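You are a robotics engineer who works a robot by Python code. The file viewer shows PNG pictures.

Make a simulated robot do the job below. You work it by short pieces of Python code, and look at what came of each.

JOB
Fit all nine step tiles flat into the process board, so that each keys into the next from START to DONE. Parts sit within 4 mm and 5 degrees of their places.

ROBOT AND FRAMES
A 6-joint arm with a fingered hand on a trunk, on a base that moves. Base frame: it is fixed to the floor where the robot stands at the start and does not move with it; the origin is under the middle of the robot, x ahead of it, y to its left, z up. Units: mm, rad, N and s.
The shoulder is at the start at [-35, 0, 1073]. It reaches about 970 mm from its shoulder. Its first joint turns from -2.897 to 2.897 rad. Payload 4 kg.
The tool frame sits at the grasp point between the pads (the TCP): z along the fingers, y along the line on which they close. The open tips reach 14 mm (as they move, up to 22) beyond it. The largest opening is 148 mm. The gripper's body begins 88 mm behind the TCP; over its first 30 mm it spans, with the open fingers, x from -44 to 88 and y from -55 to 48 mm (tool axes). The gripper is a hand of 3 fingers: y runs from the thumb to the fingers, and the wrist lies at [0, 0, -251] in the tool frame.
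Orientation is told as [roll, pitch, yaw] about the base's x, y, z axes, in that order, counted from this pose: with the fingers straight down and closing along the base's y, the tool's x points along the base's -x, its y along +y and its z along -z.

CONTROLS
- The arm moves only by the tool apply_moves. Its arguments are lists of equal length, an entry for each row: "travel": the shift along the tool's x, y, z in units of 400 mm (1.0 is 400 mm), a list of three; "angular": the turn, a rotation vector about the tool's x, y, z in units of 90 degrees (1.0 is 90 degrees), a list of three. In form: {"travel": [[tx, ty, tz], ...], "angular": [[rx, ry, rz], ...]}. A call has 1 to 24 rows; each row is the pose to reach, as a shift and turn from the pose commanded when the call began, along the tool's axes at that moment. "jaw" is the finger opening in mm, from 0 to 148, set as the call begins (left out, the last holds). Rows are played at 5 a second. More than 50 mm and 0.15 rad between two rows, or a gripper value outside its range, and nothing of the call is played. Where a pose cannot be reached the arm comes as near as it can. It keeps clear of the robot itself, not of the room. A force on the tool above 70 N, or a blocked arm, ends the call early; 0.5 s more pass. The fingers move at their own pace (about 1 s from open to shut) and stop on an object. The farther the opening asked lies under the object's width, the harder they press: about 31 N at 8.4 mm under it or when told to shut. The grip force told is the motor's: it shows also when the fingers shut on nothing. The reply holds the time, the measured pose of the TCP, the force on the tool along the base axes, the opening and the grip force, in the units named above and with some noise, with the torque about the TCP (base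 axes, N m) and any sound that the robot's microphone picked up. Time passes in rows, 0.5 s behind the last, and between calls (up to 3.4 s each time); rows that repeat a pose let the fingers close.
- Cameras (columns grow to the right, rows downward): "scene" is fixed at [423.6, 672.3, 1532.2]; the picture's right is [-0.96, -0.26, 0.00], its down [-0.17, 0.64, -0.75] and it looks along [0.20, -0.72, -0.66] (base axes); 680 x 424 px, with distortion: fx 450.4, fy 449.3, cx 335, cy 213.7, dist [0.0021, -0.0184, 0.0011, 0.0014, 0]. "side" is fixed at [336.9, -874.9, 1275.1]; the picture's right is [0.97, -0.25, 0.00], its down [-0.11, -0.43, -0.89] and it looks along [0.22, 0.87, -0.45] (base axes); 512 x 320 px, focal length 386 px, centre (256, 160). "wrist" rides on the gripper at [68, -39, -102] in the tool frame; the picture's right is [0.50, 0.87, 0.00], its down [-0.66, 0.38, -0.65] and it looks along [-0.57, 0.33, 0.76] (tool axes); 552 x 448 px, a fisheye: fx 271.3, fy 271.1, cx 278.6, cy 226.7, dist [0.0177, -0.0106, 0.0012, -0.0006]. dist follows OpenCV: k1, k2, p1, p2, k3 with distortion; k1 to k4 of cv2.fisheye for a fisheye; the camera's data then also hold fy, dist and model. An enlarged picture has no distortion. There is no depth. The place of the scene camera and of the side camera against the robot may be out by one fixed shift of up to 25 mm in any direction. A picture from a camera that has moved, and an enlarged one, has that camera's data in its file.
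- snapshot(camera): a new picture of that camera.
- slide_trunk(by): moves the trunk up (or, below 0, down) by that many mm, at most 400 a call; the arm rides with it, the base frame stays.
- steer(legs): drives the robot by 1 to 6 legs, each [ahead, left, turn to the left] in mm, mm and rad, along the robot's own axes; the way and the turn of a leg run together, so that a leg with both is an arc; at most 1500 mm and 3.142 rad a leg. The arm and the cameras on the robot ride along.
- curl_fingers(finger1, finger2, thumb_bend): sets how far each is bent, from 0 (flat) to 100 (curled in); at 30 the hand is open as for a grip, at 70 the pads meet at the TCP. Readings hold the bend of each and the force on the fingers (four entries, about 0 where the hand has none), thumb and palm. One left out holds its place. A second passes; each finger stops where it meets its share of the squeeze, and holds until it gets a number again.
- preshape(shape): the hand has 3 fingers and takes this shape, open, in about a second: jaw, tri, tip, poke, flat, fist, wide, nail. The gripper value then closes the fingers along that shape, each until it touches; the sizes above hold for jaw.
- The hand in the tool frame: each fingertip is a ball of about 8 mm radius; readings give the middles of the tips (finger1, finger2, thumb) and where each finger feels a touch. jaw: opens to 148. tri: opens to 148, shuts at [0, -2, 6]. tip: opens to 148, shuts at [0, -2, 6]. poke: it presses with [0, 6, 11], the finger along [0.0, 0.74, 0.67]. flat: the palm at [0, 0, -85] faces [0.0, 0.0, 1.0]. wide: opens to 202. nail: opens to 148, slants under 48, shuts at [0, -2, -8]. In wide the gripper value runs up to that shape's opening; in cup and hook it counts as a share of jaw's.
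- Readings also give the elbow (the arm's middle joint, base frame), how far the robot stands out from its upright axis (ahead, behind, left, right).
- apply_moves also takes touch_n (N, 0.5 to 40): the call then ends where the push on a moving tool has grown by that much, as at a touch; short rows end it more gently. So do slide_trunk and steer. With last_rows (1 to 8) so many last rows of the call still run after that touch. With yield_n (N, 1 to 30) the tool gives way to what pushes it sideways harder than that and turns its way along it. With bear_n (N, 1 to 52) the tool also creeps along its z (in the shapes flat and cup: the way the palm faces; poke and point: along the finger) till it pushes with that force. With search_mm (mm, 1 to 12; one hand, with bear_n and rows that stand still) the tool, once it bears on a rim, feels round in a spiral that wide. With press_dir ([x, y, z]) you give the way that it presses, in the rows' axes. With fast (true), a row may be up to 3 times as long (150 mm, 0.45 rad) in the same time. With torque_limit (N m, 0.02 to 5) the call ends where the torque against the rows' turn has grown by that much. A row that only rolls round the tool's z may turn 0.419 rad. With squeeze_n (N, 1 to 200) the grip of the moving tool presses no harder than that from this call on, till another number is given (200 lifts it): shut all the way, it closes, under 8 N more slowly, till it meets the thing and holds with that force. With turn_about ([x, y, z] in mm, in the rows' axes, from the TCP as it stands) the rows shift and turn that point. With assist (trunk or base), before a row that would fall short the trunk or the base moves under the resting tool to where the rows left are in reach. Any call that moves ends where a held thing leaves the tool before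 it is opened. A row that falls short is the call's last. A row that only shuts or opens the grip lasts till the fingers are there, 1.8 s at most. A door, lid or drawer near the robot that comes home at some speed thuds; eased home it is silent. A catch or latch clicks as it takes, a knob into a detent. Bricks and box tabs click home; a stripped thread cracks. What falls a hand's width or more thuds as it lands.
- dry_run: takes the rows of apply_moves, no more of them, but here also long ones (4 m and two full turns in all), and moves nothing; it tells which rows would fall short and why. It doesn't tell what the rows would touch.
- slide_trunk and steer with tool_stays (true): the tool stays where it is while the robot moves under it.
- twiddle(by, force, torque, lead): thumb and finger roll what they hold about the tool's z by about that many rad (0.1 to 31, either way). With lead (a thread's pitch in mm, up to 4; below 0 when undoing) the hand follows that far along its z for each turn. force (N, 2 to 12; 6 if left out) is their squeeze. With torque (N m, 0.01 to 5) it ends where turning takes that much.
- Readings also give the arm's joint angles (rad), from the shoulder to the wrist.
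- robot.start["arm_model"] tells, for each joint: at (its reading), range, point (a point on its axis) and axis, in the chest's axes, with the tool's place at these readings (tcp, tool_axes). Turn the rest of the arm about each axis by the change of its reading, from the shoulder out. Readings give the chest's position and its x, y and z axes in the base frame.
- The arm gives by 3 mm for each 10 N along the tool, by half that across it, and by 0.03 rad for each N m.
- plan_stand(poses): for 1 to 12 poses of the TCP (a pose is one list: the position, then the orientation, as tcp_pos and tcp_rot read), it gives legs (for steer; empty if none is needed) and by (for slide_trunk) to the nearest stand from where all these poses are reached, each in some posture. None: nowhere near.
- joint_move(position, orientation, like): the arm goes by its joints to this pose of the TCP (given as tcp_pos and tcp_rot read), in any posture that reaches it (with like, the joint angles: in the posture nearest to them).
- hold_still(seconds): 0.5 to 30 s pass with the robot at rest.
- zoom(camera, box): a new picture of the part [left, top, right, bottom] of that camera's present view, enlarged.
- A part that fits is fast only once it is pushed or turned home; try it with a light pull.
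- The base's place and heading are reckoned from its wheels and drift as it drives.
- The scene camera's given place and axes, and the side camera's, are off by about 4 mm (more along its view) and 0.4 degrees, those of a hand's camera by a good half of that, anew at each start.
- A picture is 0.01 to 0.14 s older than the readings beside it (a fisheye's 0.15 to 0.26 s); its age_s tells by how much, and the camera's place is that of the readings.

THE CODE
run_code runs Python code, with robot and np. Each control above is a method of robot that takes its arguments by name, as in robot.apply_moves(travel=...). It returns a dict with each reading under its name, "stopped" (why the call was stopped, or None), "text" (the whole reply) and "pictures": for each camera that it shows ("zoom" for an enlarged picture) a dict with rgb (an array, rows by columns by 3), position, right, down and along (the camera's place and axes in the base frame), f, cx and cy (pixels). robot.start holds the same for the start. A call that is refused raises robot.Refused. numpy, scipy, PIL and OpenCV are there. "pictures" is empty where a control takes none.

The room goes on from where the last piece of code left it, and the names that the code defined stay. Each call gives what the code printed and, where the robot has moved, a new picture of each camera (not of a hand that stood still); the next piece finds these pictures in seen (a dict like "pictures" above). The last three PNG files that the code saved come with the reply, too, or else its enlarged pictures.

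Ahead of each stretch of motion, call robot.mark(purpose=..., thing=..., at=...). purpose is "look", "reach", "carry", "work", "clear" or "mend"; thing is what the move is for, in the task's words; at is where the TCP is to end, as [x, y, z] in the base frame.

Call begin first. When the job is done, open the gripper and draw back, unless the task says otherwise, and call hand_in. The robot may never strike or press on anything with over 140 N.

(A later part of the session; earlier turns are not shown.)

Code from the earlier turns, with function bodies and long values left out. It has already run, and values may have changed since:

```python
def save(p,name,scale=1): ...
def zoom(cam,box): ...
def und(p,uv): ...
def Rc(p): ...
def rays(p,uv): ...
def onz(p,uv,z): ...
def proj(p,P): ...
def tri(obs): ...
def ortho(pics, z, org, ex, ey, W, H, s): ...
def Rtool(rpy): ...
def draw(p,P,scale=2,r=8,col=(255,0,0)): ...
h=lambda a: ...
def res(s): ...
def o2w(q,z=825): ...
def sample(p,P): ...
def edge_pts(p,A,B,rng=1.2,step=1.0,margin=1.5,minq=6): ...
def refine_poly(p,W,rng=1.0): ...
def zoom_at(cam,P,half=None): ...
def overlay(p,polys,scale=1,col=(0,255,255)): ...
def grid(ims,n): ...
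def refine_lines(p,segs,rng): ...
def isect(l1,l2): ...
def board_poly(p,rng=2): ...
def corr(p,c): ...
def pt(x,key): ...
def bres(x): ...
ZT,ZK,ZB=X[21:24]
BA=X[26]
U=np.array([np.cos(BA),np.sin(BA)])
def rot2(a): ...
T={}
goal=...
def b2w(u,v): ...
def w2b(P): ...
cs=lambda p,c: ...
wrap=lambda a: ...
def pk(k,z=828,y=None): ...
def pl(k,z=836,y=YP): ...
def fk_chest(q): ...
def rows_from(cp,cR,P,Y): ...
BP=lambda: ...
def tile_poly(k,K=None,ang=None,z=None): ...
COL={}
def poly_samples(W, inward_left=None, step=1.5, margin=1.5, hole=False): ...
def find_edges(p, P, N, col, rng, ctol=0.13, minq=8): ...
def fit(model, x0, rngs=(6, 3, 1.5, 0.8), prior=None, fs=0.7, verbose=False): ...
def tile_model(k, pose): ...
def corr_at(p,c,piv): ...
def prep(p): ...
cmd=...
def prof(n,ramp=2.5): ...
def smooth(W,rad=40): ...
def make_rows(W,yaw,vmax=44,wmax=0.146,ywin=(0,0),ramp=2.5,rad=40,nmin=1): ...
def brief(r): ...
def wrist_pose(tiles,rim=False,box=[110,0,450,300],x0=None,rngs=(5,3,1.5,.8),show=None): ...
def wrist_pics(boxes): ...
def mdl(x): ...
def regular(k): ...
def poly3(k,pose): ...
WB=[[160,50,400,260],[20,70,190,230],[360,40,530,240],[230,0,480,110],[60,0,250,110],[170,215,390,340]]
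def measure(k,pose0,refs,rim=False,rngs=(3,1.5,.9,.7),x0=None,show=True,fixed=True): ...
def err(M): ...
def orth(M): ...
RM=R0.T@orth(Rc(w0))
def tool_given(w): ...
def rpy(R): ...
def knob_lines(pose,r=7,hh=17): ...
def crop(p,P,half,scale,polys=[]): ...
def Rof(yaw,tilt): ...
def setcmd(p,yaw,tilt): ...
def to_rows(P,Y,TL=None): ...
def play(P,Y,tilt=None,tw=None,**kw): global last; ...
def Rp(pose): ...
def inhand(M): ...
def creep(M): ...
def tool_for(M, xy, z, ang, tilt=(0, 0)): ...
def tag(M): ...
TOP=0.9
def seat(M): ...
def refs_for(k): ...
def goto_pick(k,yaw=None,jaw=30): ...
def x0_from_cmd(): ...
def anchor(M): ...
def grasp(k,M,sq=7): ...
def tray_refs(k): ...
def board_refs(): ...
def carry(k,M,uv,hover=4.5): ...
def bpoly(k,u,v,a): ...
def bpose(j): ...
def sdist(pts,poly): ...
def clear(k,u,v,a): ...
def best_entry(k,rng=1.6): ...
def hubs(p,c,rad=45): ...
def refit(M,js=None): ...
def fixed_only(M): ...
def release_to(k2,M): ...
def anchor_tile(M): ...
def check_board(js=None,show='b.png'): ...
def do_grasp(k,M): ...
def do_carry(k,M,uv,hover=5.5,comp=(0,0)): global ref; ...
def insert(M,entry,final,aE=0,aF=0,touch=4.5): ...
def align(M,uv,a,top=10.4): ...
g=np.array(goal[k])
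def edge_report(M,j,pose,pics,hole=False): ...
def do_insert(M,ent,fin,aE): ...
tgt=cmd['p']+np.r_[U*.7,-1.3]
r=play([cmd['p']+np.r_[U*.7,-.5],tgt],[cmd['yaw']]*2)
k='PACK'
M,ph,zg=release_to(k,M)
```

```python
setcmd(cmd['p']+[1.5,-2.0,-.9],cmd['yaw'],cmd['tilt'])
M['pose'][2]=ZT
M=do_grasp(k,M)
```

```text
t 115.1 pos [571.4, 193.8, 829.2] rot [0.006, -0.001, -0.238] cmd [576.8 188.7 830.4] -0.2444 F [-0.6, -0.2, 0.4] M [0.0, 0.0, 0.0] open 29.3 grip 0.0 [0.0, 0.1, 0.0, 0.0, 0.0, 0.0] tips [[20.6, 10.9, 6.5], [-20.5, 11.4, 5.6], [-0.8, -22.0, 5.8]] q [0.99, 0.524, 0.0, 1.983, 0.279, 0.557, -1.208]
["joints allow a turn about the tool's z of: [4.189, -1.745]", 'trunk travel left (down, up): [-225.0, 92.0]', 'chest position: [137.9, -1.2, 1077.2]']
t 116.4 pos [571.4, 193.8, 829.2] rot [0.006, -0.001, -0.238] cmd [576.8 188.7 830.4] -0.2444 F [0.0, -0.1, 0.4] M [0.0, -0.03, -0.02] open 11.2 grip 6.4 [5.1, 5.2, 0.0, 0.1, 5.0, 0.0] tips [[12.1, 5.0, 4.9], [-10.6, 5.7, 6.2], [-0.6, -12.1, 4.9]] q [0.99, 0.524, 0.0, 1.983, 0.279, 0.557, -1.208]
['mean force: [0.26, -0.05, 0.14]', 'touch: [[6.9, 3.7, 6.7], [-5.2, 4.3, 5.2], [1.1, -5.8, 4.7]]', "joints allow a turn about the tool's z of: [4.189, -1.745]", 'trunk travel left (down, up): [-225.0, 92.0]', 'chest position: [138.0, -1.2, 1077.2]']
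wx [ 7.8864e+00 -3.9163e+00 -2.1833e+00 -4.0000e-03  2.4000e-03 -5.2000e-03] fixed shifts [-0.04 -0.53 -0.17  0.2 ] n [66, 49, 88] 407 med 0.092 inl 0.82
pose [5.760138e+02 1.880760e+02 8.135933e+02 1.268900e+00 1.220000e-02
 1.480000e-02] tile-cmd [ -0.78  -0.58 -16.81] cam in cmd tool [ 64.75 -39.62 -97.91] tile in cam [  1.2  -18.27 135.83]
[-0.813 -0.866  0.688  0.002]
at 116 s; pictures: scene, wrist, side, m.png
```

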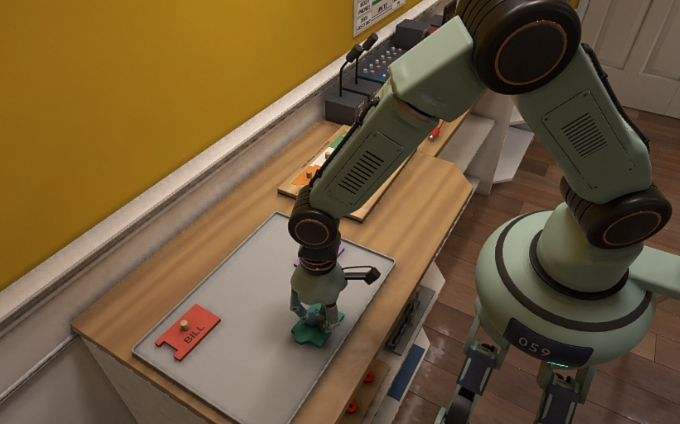

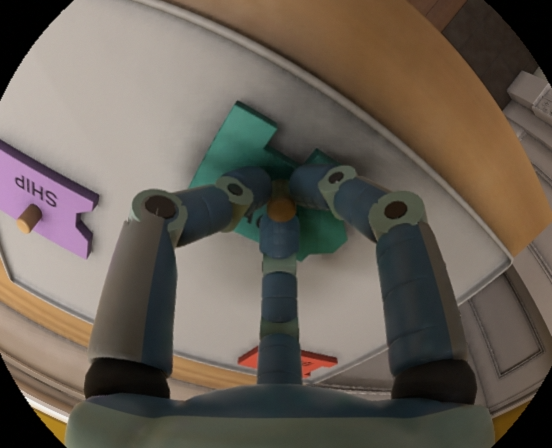

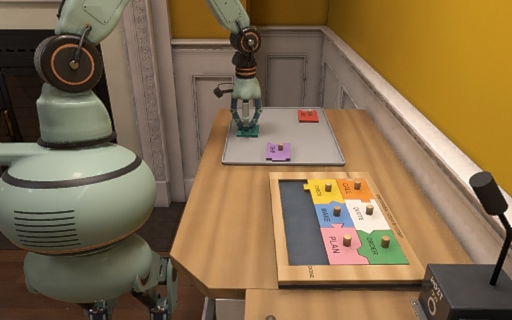

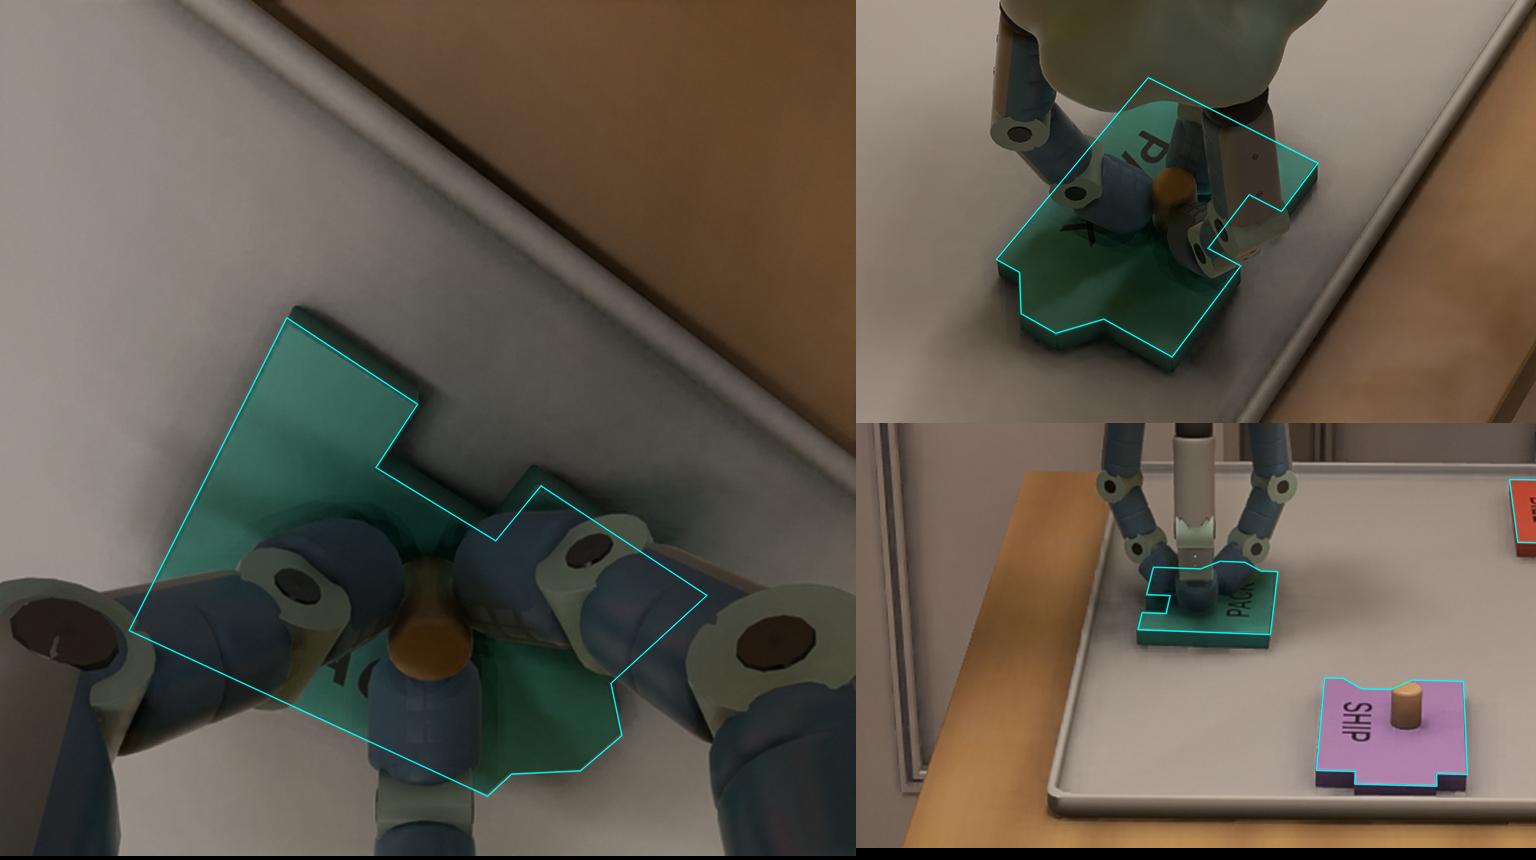

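```python
M['pose'][2]=ZT+.2
M=do_carry(k,M,np.array(goal[k])+[0,0])
ent,aE=best_entry(k)
```

```text
24 rows -3.078 every row is in reach
t 121.6 pos [600.2, -191.9, 850.0] rot [0.001, 0.003, 2.97] cmd [ 601.8 -196.6  851.6] -3.3229 F [-0.3, -0.2, -0.9] M [-0.01, -0.01, 0.03] open 10.5 grip 7.2 [6.0, 5.4, 0.1, 0.0, 6.5, 0.0] tips [[12.1, 5.0, 4.9], [-10.6, 5.7, 6.2], [-0.7, -11.1, 6.4]] q [1.801, 0.696, 0.0, 1.803, 0.258, 0.693, 1.086]
['touch: [[6.6, 3.3, 6.1], [-6.2, 3.6, 5.9], [0.6, -5.8, 6.3]]', "joints allow a turn about the tool's z of: [1.92, -4.014]", 'trunk travel left (down, up): [-225.0, 92.0]', 'chest position: [138.0, -1.1, 1077.2]']
wx [-1.6806e+00 -4.2788e+00 -2.0420e+00  4.9000e-03 -4.1000e-03  3.7000e-03] fixed shifts [ 0.02  0.02 -0.27 -0.43] n [76, 126, 100] 1986 med 0.112 inl 0.75
pose [ 6.022282e+02 -1.977694e+02  8.350841e+02 -1.797900e+00 -1.640000e-02
 -1.750000e-02] tile-cmd [  0.46  -1.17 -16.51] cam in cmd tool [ 63.96 -38.48 -99.17] tile in cam [  1.49 -18.29 136.43]
ERR u,v [ 1.82 -0.14] yaw deg 0.67 top above rim 14.29 tilt [-0.016 -0.017]
in-hand shift (tool) [-0.18  0.45 -0.02] turn [-0.01  -0.002  0.001]
fixed only: ERR u,v [ 1.85 -0.22] yaw deg 0.52 top above rim 14.2 tilt [-0.017 -0.017]
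[123, 101] 0.068
refit CALL [-0.86 -0.46] 0.0 was [-0.65 -0.5 ] 0.11 485 0.79
refit QUOTE [-0.94 -0.36] 0.09 was [-0.93 -0.37] 0.12 501 0.95
refit MAKE [ 0.13 -1.31] 0.05 was [ 0.1  -1.05] 0.11 488 0.77
refit CHECK [ 0.36 -0.48] 0.17 was [-0.14 -0.39] 0.47 643 0.91
entry [ 0.7   -0.2    0.     1.095] {'rim': np.float64(1.15), 'CHECK': np.float64(1.1)}
at 122 s; pictures: scene, wrist, side, m.png
```

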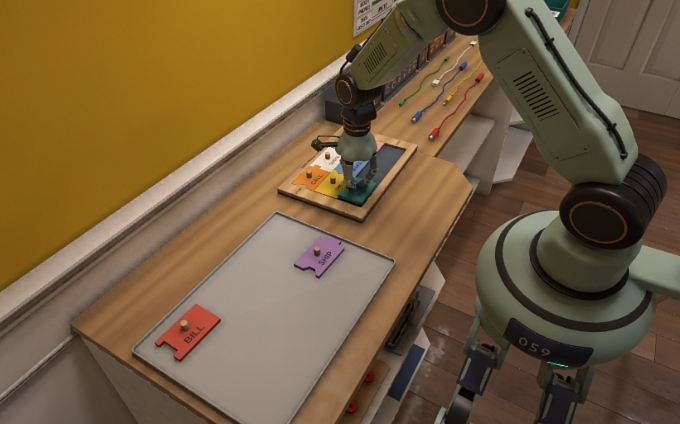

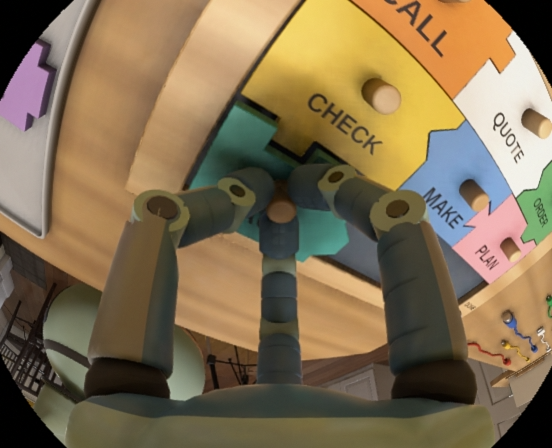

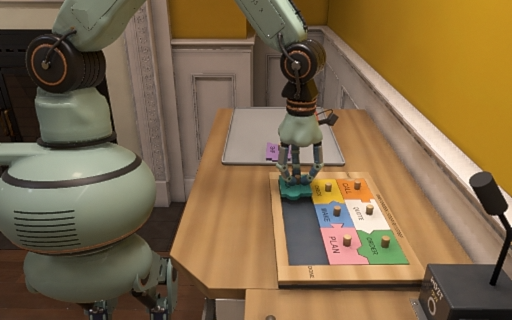

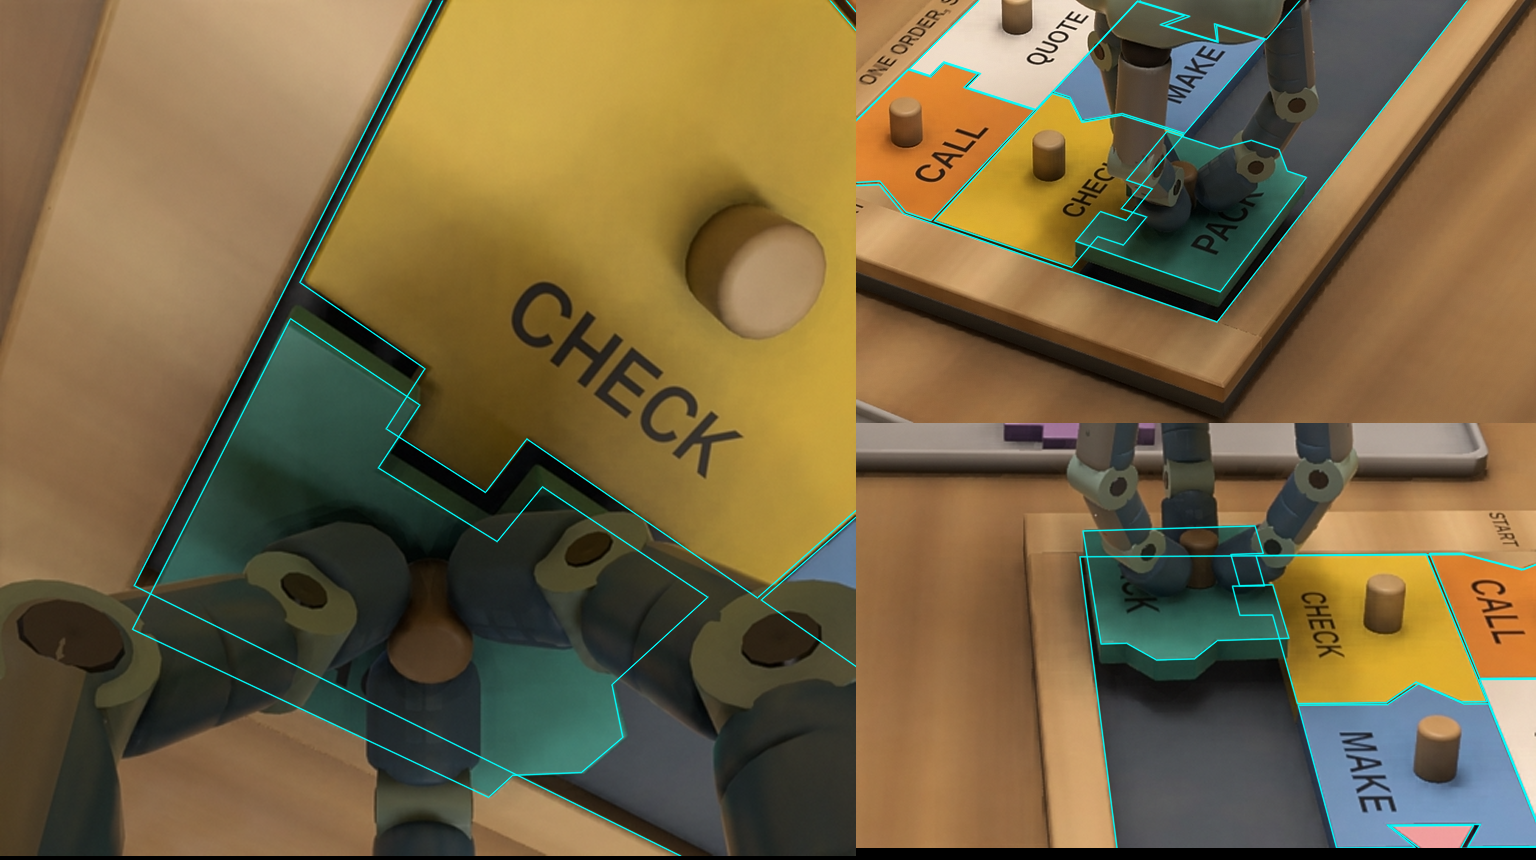

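```python
M['pose']=(M['pose']+M['xf'])/2;anchor_tile(M);g=np.array(goal[k])
def insert(M,entry,final,aE=0,aF=0,touch=4.5):
    tag(M);top=M['pose'][2]-ZB;k=M['k']
    hs=[9.3,8.2,6.8,5.2,3.8,2.6,1.5,.5,-.2];fs=[0,0,0,0,.25,.65,1,1,1];gs=[1]*9
    if top>10.6:
        t1=min(top,11.0)
        hs=[(top*2+t1)/3,t1,10.2]+hs;fs=[0,0,0]+fs;gs=[.45,.9,1]+gs
    else: hs=[top-.1]+hs;fs=[0]+fs;gs=[1]+gs
    P=[];Y=[]
    for hh,f,g in zip(hs,fs,gs):
        uv=np.array(entry)*(1-f)+np.array(final)*f
        p,y,tl=tool_for(M,b2w(*uv),ZB+hh,BA+aE*(1-f)+aF*f)
        P.append(np.r_[(cmd['p']*(1-g)+p*g)[:2],p[2]]);Y.append(cmd['yaw']*(1-g)+y*g)
    r=play(np.array(P),np.array(Y),tilt=tl,tw=gs,touch_n=touch);brief(r)
    return np.r_[b2w(*uv),ZB+TOP,BA+aF,0,0]
M=do_insert(M,g+[.45,-.2],g+[-.4,-.2],0)
```

```text
anchor [ 0.49 -1.2   0.65]
t 124.3 pos [600.9, -190.5, 836.3] rot [-0.014, -0.013, 2.962] cmd [ 603.1 -195.9  837.8] -3.3332 F [-0.4, 0.2, 2.2] M [0.01, 0.03, 0.01] open 10.3 grip 6.8 [6.4, 5.7, 0.0, 0.0, 7.2, 0.1] tips [[12.1, 5.0, 4.9], [-10.6, 5.7, 6.2], [-0.4, -12.1, 4.7]] q [1.796, 0.733, 0.0, 1.785, 0.274, 0.696, 1.082]
['touch: [[7.1, 2.5, 6.3], [-5.6, 3.6, 5.7], [1.2, -6.5, 4.6]]', "joints allow a turn about the tool's z of: [1.92, -4.014]", 'trunk travel left (down, up): [-225.0, 92.0]', 'chest position: [137.8, -1.1, 1077.2]']
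wx [-4.0100e-02 -6.2872e+00 -7.4950e-01  1.2000e-03 -3.0000e-04 -7.0000e-03] fixed shifts [ 0.1  -0.19 -0.2  -0.3 ] n [86, 118, 95] 1957 med 0.104 inl 0.85
pose [ 6.027661e+02 -1.957876e+02  8.215448e+02 -1.811000e+00 -1.600000e-03
  5.600000e-03] tile-cmd [ -0.33   0.13 -16.24] cam in cmd tool [ 65.34 -37.87 -98.16] tile in cam [  1.75 -18.05 136.03]
ERR u,v [-0.23 -0.2 ] yaw deg -0.08 top above rim 0.75 tilt [-0.002  0.006]
fixed only: ERR u,v [ 0.12 -0.36] yaw deg -0.1 top above rim 0.48 tilt [-0.003  0.004]
[120, 106] 0.063
{'rim': 1.04, 'CHECK': 0.55}
at 124 s; pictures: scene, wrist, side, m.png
```

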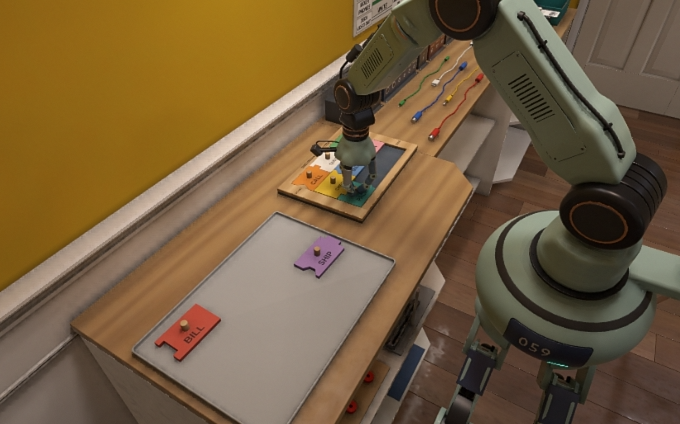

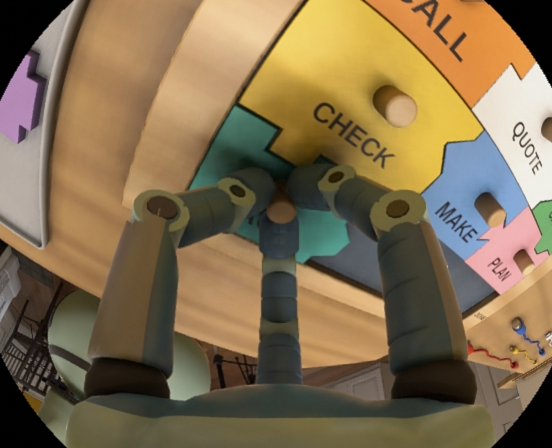

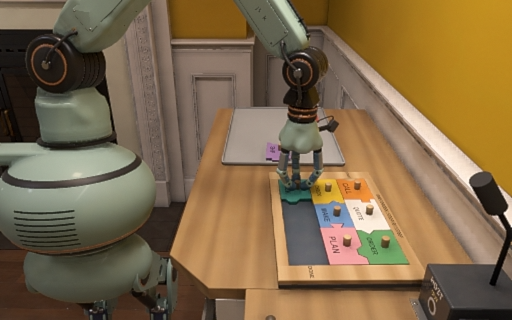

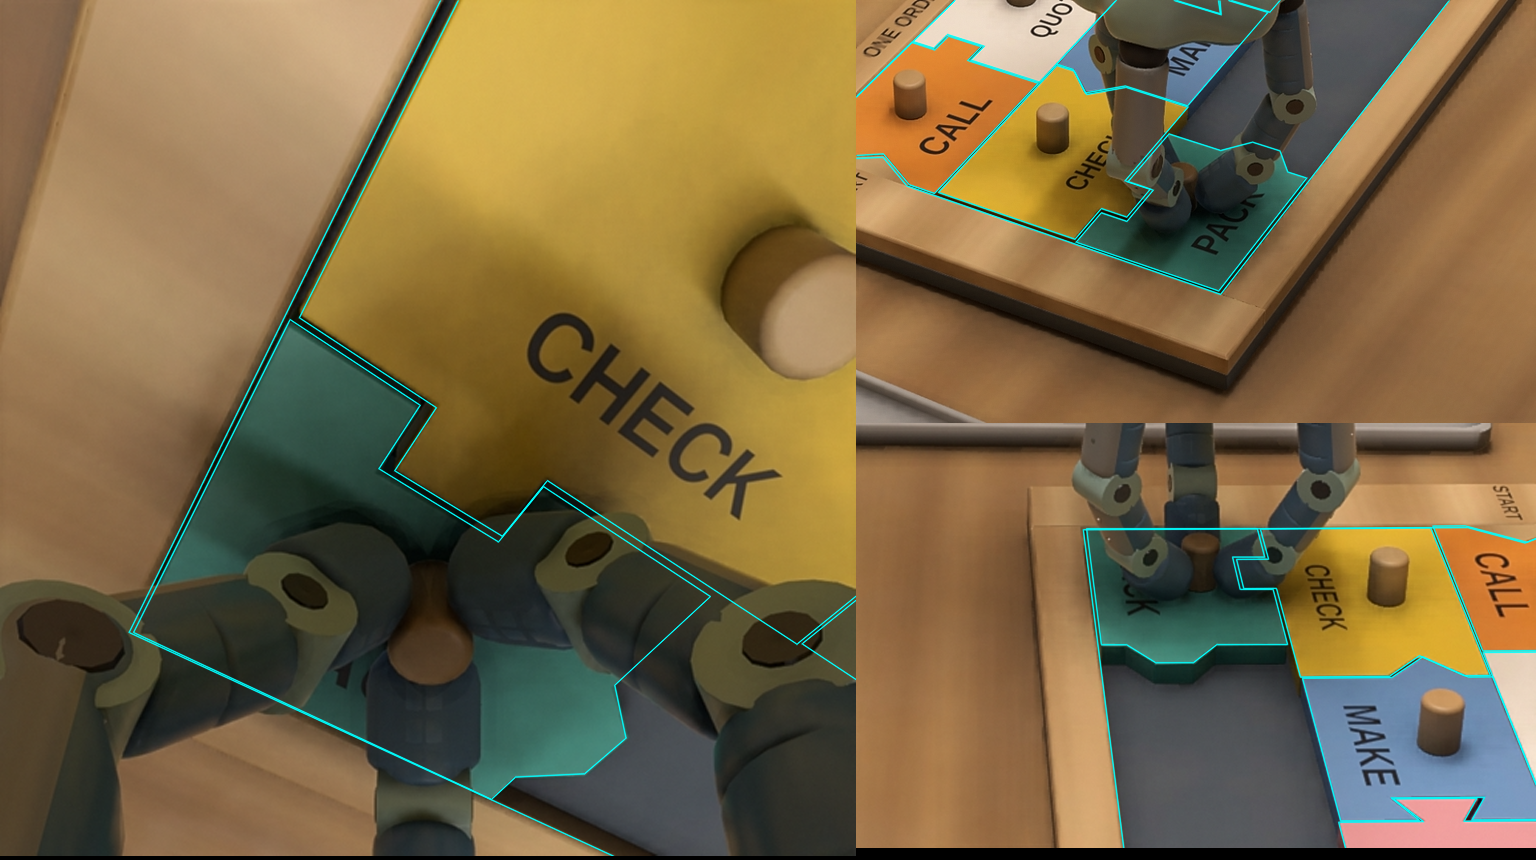

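```python
M['pose']=(M['pose']+M['xf'])/2
k='SHIP'
M,ph,zg=release_to(k,M)
```

```text
t 126.9 pos [629.3, 27.6, 851.5] rot [-0.003, 0.002, 2.957] cmd [633.3  20.9 854.4] -3.3332 F [-0.8, -0.2, 0.1] M [0.01, 0.01, -0.02] open 30.5 grip 0.1 [0.0, 0.0, 0.1, 0.0, 0.0, 0.0] tips [[19.6, 11.1, 5.9], [-19.9, 10.4, 5.4], [0.0, -22.8, 6.2]] q [1.36, 0.581, 0.0, 1.881, 0.276, 0.66, 1.525]
["joints allow a turn about the tool's z of: [1.396, -4.538]", 'trunk travel left (down, up): [-225.0, 92.0]', 'chest position: [137.9, -1.1, 1077.2]']
wx [ 3.3356e+00  1.1703e+00 -5.6685e+00 -7.4000e-03  4.6000e-03 -1.7000e-03] fixed shifts [-2.87  5.89  0.03  1.17] n [112, 147, 144] 0 med 0.067 inl 0.93
pose [ 6.347647e+02  2.606200e+01  8.093984e+02 -1.880900e+00  4.100000e-03
 -3.300000e-03] tile-cmd [  1.49   5.12 -45.01] cam in cmd tool [ 63.77 -46.52 -92.93] tile in cam [  3.01 -33.75 153.56]
[ 1.491e+00  5.118e+00 -3.507e+00  1.000e-03]
hand by wrist fit [-0.7   8.11 -6.07] z by given -2.31 z by reading -1.61
at 127 s; pictures: scene, wrist, side, m.png
```

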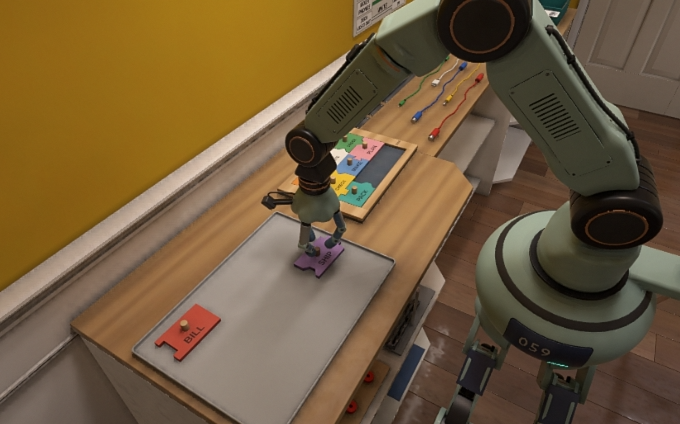

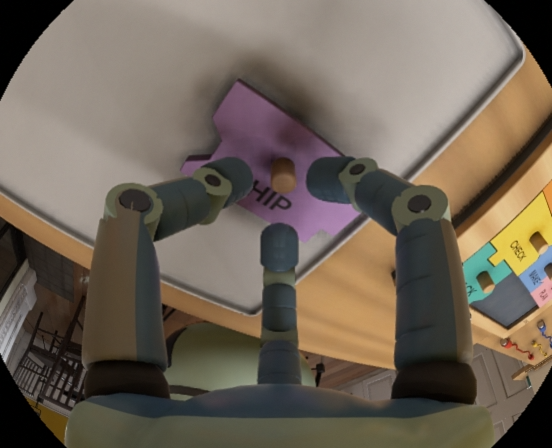

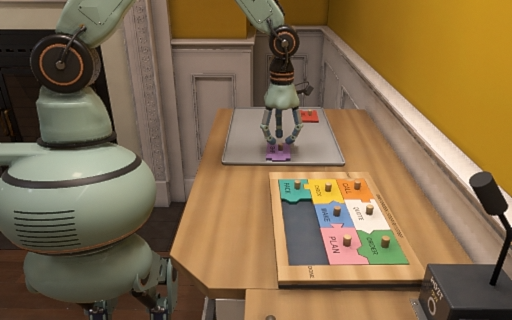

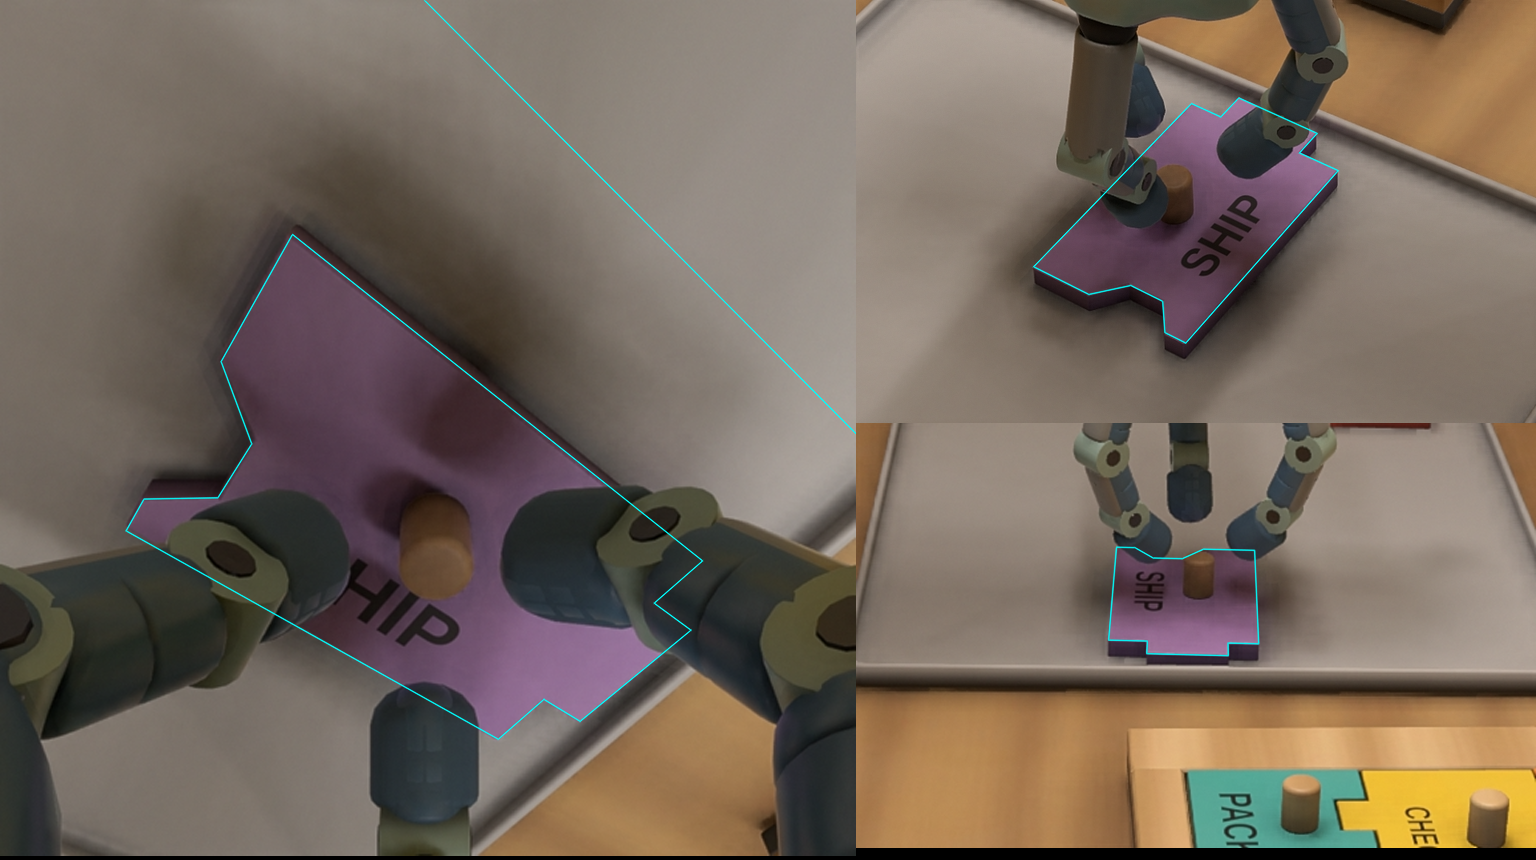

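```python
def plain(k,pose0,rngs=(2.5,1.5,.9,.6)):
    F=[prep(cs(zoom_at(c,pose0[:3],hw),c)) for c,hw in (('scene',None),('side',56))]
    x,info=fit(lambda x:[(p,*tile_model(k,x),COL[k]) for p in F],pose0,rngs,prior=lambda x:x[4:]*10)
    w=prep(zoom('wrist',WB[0]));piv=np.array(w['position']);x0=x0_from_cmd()
    wx,inf2=fit(lambda y:[(corr_at(w,y,piv),*tile_model(k,x),COL[k])],x0,(4,2.5,1.5,.9,.6),prior=lambda y:(y[3:]-x0[3:])*30)
    a=corr_at(w,wx,piv);t=Rc(a).T@(x[:3]-a['position'])
    rel=RM@(t-np.array([1.5,-18.3,137.]))
    print('pose',(x[:4]-T[k]['pose']).round(3),x[4:].round(3),info['n'],'tile in cam',t.round(2),'tile off grip (world)',(cmd['R']@rel).round(2),'wx',wx.round(3))
    save(np.hstack([np.pad(i,((0,860-i.shape[0]),(0,0),(0,0))) for i in (overlay(a,[poly3(k,x)],1.55),np.vstack([overlay(F[0],[poly3(k,x)]),overlay(F[1],[poly3(k,x)],1.328)]))]),'m.png')
    return dict(k=k,pose=x,cam=a['position'],camR=Rc(a),wx=wx,W=[a],F=F)
setcmd(cmd['p']+[-1.3,1.3,-2.0],cmd['yaw'],cmd['tilt'])
M['pose']=np.r_[T[k]['pose'],0,0]
r=grasp(k,M)
M=plain(k,M['pose'])
```

```text
t 128.6 pos [630.8, 25.4, 829.4] rot [-0.004, 0.0, 2.955] cmd [633.3  20.9 830.4] -3.3332 F [0.3, -0.3, 0.4] M [-0.01, 0.03, -0.01] open 30.5 grip 0.1 [0.0, 0.0, 0.0, 0.0, 0.0, 0.0] tips [[19.6, 11.1, 5.9], [-19.9, 10.4, 5.4], [0.0, -22.8, 6.2]] q [1.358, 0.627, 0.0, 1.88, 0.293, 0.62, 1.508]
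["joints allow a turn about the tool's z of: [1.396, -4.538]", 'trunk travel left (down, up): [-225.0, 92.0]', 'chest position: [137.9, -1.2, 1077.2]']
t 129.8 pos [630.8, 25.4, 829.3] rot [-0.004, 0.0, 2.957] cmd [633.3  20.9 830.4] -3.3332 F [0.3, 0.2, 0.0] M [-0.03, 0.01, -0.03] open 9.5 grip 4.9 [4.1, 4.5, 0.0, 0.0, 4.4, 0.0] tips [[10.5, 5.7, 6.0], [-10.6, 5.8, 6.3], [0.0, -12.9, 5.5]] q [1.358, 0.627, 0.0, 1.88, 0.293, 0.618, 1.508]
['mean force: [0.16, 0.09, -0.1]', 'touch: [[6.0, 3.4, 5.5], [-5.1, 2.8, 6.0], [-0.9, -6.7, 5.8]]', "joints allow a turn about the tool's z of: [1.396, -4.538]", 'trunk travel left (down, up): [-225.0, 92.0]', 'chest position: [138.0, -1.2, 1077.2]']
pose [ 0.177 -0.252  0.425 -0.011] [ 0.003 -0.006] [107, 108] tile in cam [ -1.6  -18.1  123.44] tile off grip (world) [ 7.22  5.76 10.4 ] wx [-4.6940e+00 -3.3930e+00 -1.5006e+01 -6.5000e-02  2.0000e-02 -6.0000e-03]
at 130 s; pictures: scene, wrist, side, m.png
```

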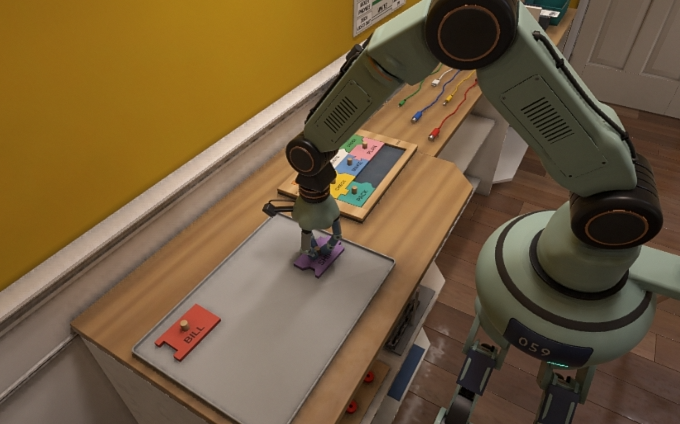

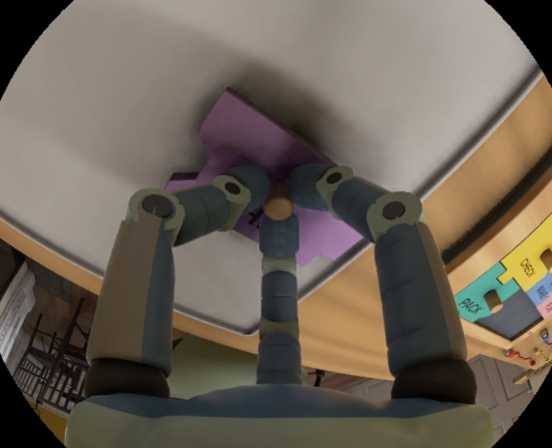

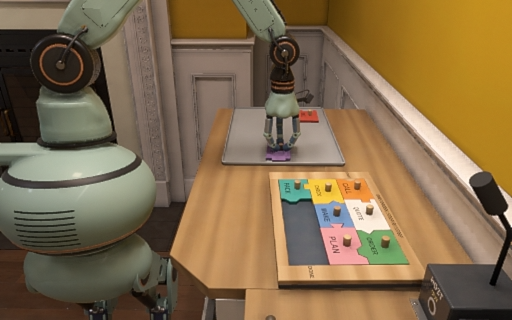

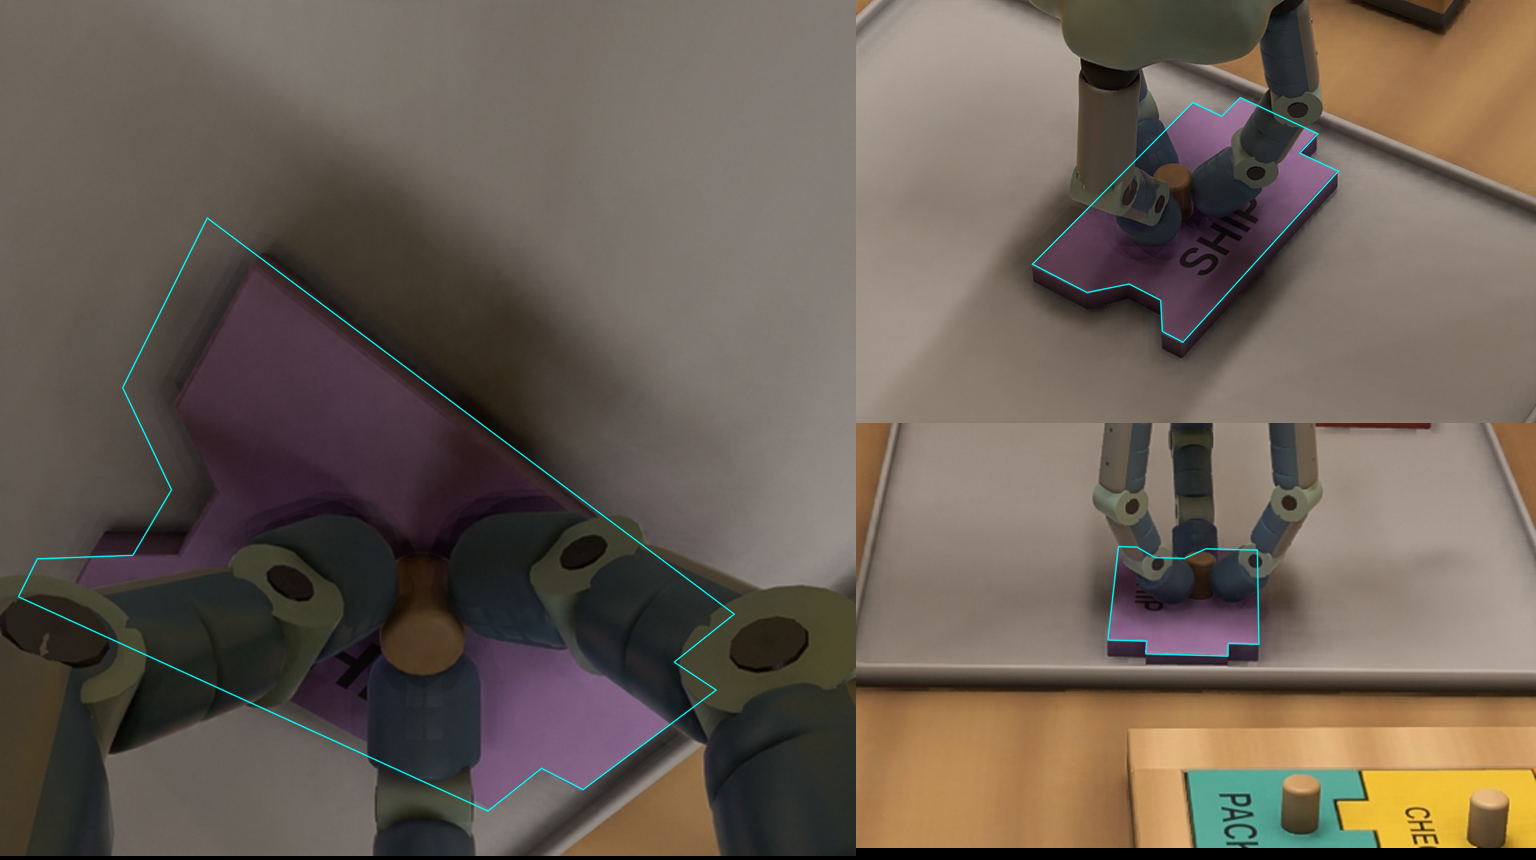

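```python
M['pose'][2]=ZT+.1
M=do_carry(k,M,np.array(goal[k])+[.8,-.3],hover=5)
ent,aE=best_entry(k)
```

```text
14 rows 0.084 every row is in reach
t 132.9 pos [580.9, -281.6, 848.8] rot [-0.005, 0.0, 3.035] cmd [ 580.7 -285.9  851.2] -3.2494 F [0.8, 0.6, -0.1] M [0.02, 0.0, 0.01] open 10.2 grip 5.1 [4.0, 4.2, 0.1, 0.1, 4.8, 0.0] tips [[11.8, 6.2, 4.9], [-10.6, 5.8, 6.3], [0.0, -12.9, 5.5]] q [1.967, 0.784, 0.0, 1.684, 0.232, 0.754, 0.88]
['touch: [[6.5, 3.4, 5.9], [-5.6, 3.5, 6.0], [-0.5, -8.1, 5.5]]', "joints allow a turn about the tool's z of: [2.094, -3.84]", 'trunk travel left (down, up): [-225.0, 92.0]', 'chest position: [138.0, -1.2, 1077.2]']
wx [-1.6781e+00 -6.1499e+00  9.5500e-01  4.1000e-03 -1.9000e-03 -6.7000e-03] fixed shifts [ 0.26 -0.25 -0.2  -0.23] n [49, 159, 154] 3068 med 0.138 inl 0.78
pose [ 5.813352e+02 -2.871488e+02  8.333883e+02 -1.786800e+00 -2.670000e-02
 -3.190000e-02] tile-cmd [  0.65  -1.28 -17.8 ] cam in cmd tool [  64.99  -36.43 -101.86] tile in cam [  1.6  -21.45 139.27]
ERR u,v [ 1.71 -0.98] yaw deg 1.3 top above rim 12.6 tilt [-0.027 -0.032]
in-hand shift (tool) [-5.17  6.69 13.85] turn [-0.098  0.025 -0.024]
fixed only: ERR u,v [ 1.85 -1.06] yaw deg 1.21 top above rim 12.43 tilt [-0.029 -0.03 ]
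[159, 146] 0.081
refit QUOTE [-0.94 -0.34] 0.08 was [-0.94 -0.36] 0.09 601 0.97
refit PLAN [ 0.49 -0.4 ] -0.0 was [ 0.02 -0.61] 0.07 557 0.82
refit MAKE [ 0.29 -1.34] 0.08 was [ 0.13 -1.31] 0.05 713 0.82
refit CHECK [ 0.4  -0.45] -0.24 was [ 0.36 -0.48] 0.17 690 0.93
refit PACK [-0.35 -0.27] -0.31 was [-0.06 -0.28] -0.09 644 0.91
entry [ 0.    -0.1    0.     1.072] {'rim': np.float64(1.07), 'PLAN': np.float64(3.77), 'MAKE': np.float64(2.12), 'CHECK': np.float64(1.12), 'PACK': np.float64(1.1)}
at 133 s; pictures: scene, wrist, side, m.png
```

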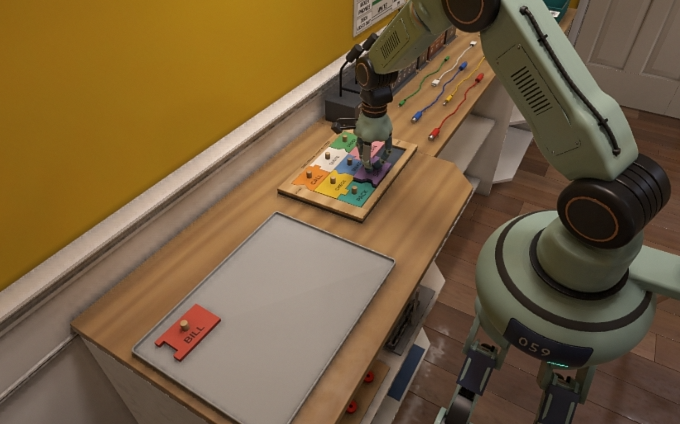

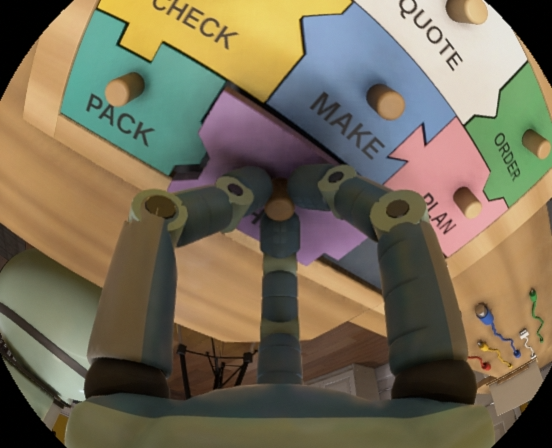

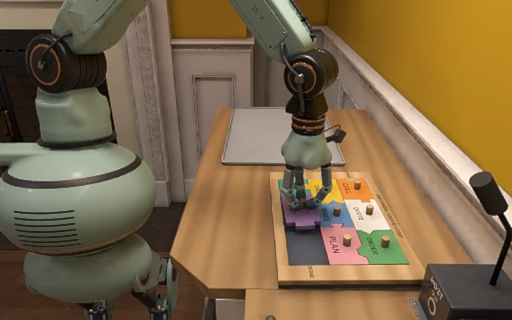

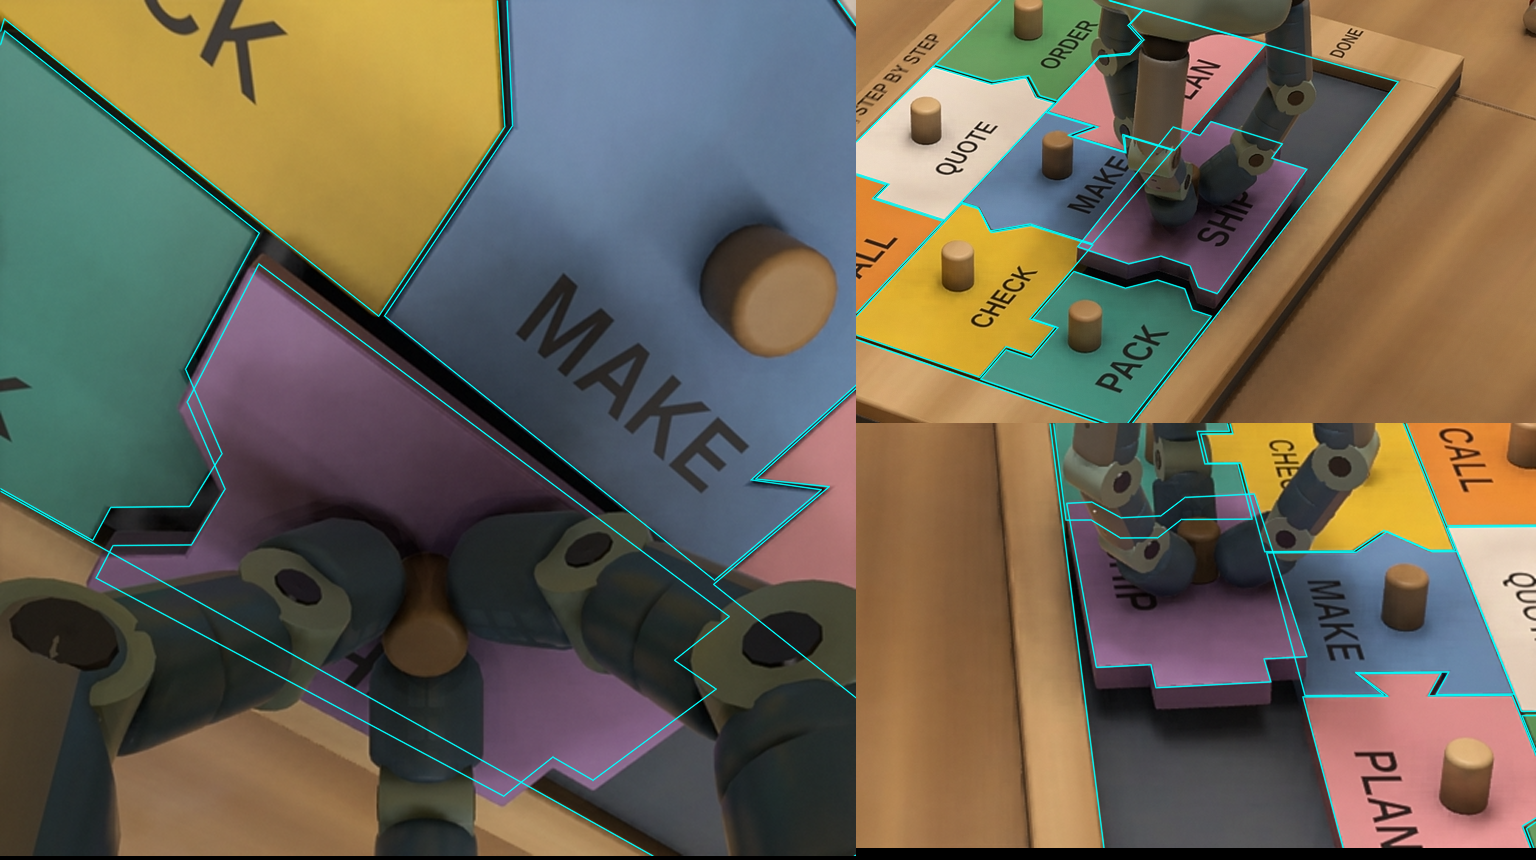

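```python
M['pose']=M['xf'].copy();anchor_tile(M);g=np.array(goal[k])
M=do_insert(M,g+[.9,-.15],g+[-.7,-.15],0)
```

```text
anchor [ 0.69 -1.44 -0.77]
t 135.6 pos [582.0, -278.0, 836.5] rot [-0.025, -0.028, 3.02] cmd [ 581.6 -285.1  837.8] -3.2705 F [-0.5, -0.1, -0.3] M [-0.01, -0.01, -0.02] open 10.1 grip 4.3 [3.6, 4.2, 0.0, 0.0, 5.0, 0.1] tips [[12.1, 5.5, 5.2], [-10.6, 5.8, 6.3], [0.0, -12.9, 5.5]] q [1.962, 0.819, 0.0, 1.655, 0.234, 0.784, 0.897]
['touch: [[6.6, 2.3, 5.4], [-5.9, 3.7, 5.8], [0.4, -7.4, 5.1]]', "joints allow a turn about the tool's z of: [2.094, -3.84]", 'trunk travel left (down, up): [-225.0, 92.0]', 'chest position: [137.9, -1.1, 1077.2]']
wx [-1.0242e+00 -5.6459e+00 -1.3155e+00  3.5000e-03 -1.0000e-04 -7.6000e-03] fixed shifts [ 0.33 -0.18 -0.22 -0.04] n [113, 165, 154] 2977 med 0.107 inl 0.82
pose [ 5.818289e+02 -2.847346e+02  8.217582e+02 -1.803100e+00  4.700000e-03
  3.900000e-03] tile-cmd [  0.23   0.39 -16.02] cam in cmd tool [ 67.5  -36.06 -99.71] tile in cam [  1.47 -19.55 137.15]
ERR u,v [-0.76 -0.89] yaw deg 0.37 top above rim 0.97 tilt [0.005 0.004]
fixed only: ERR u,v [-0.72 -0.97] yaw deg 0.28 top above rim 0.91 tilt [0.003 0.002]
[165, 156] 0.082
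{'rim': 1.7, 'PLAN': 4.4, 'MAKE': 1.11, 'CHECK': 0.39, 'PACK': 0.18}
at 136 s; pictures: scene, wrist, side, m.png
```

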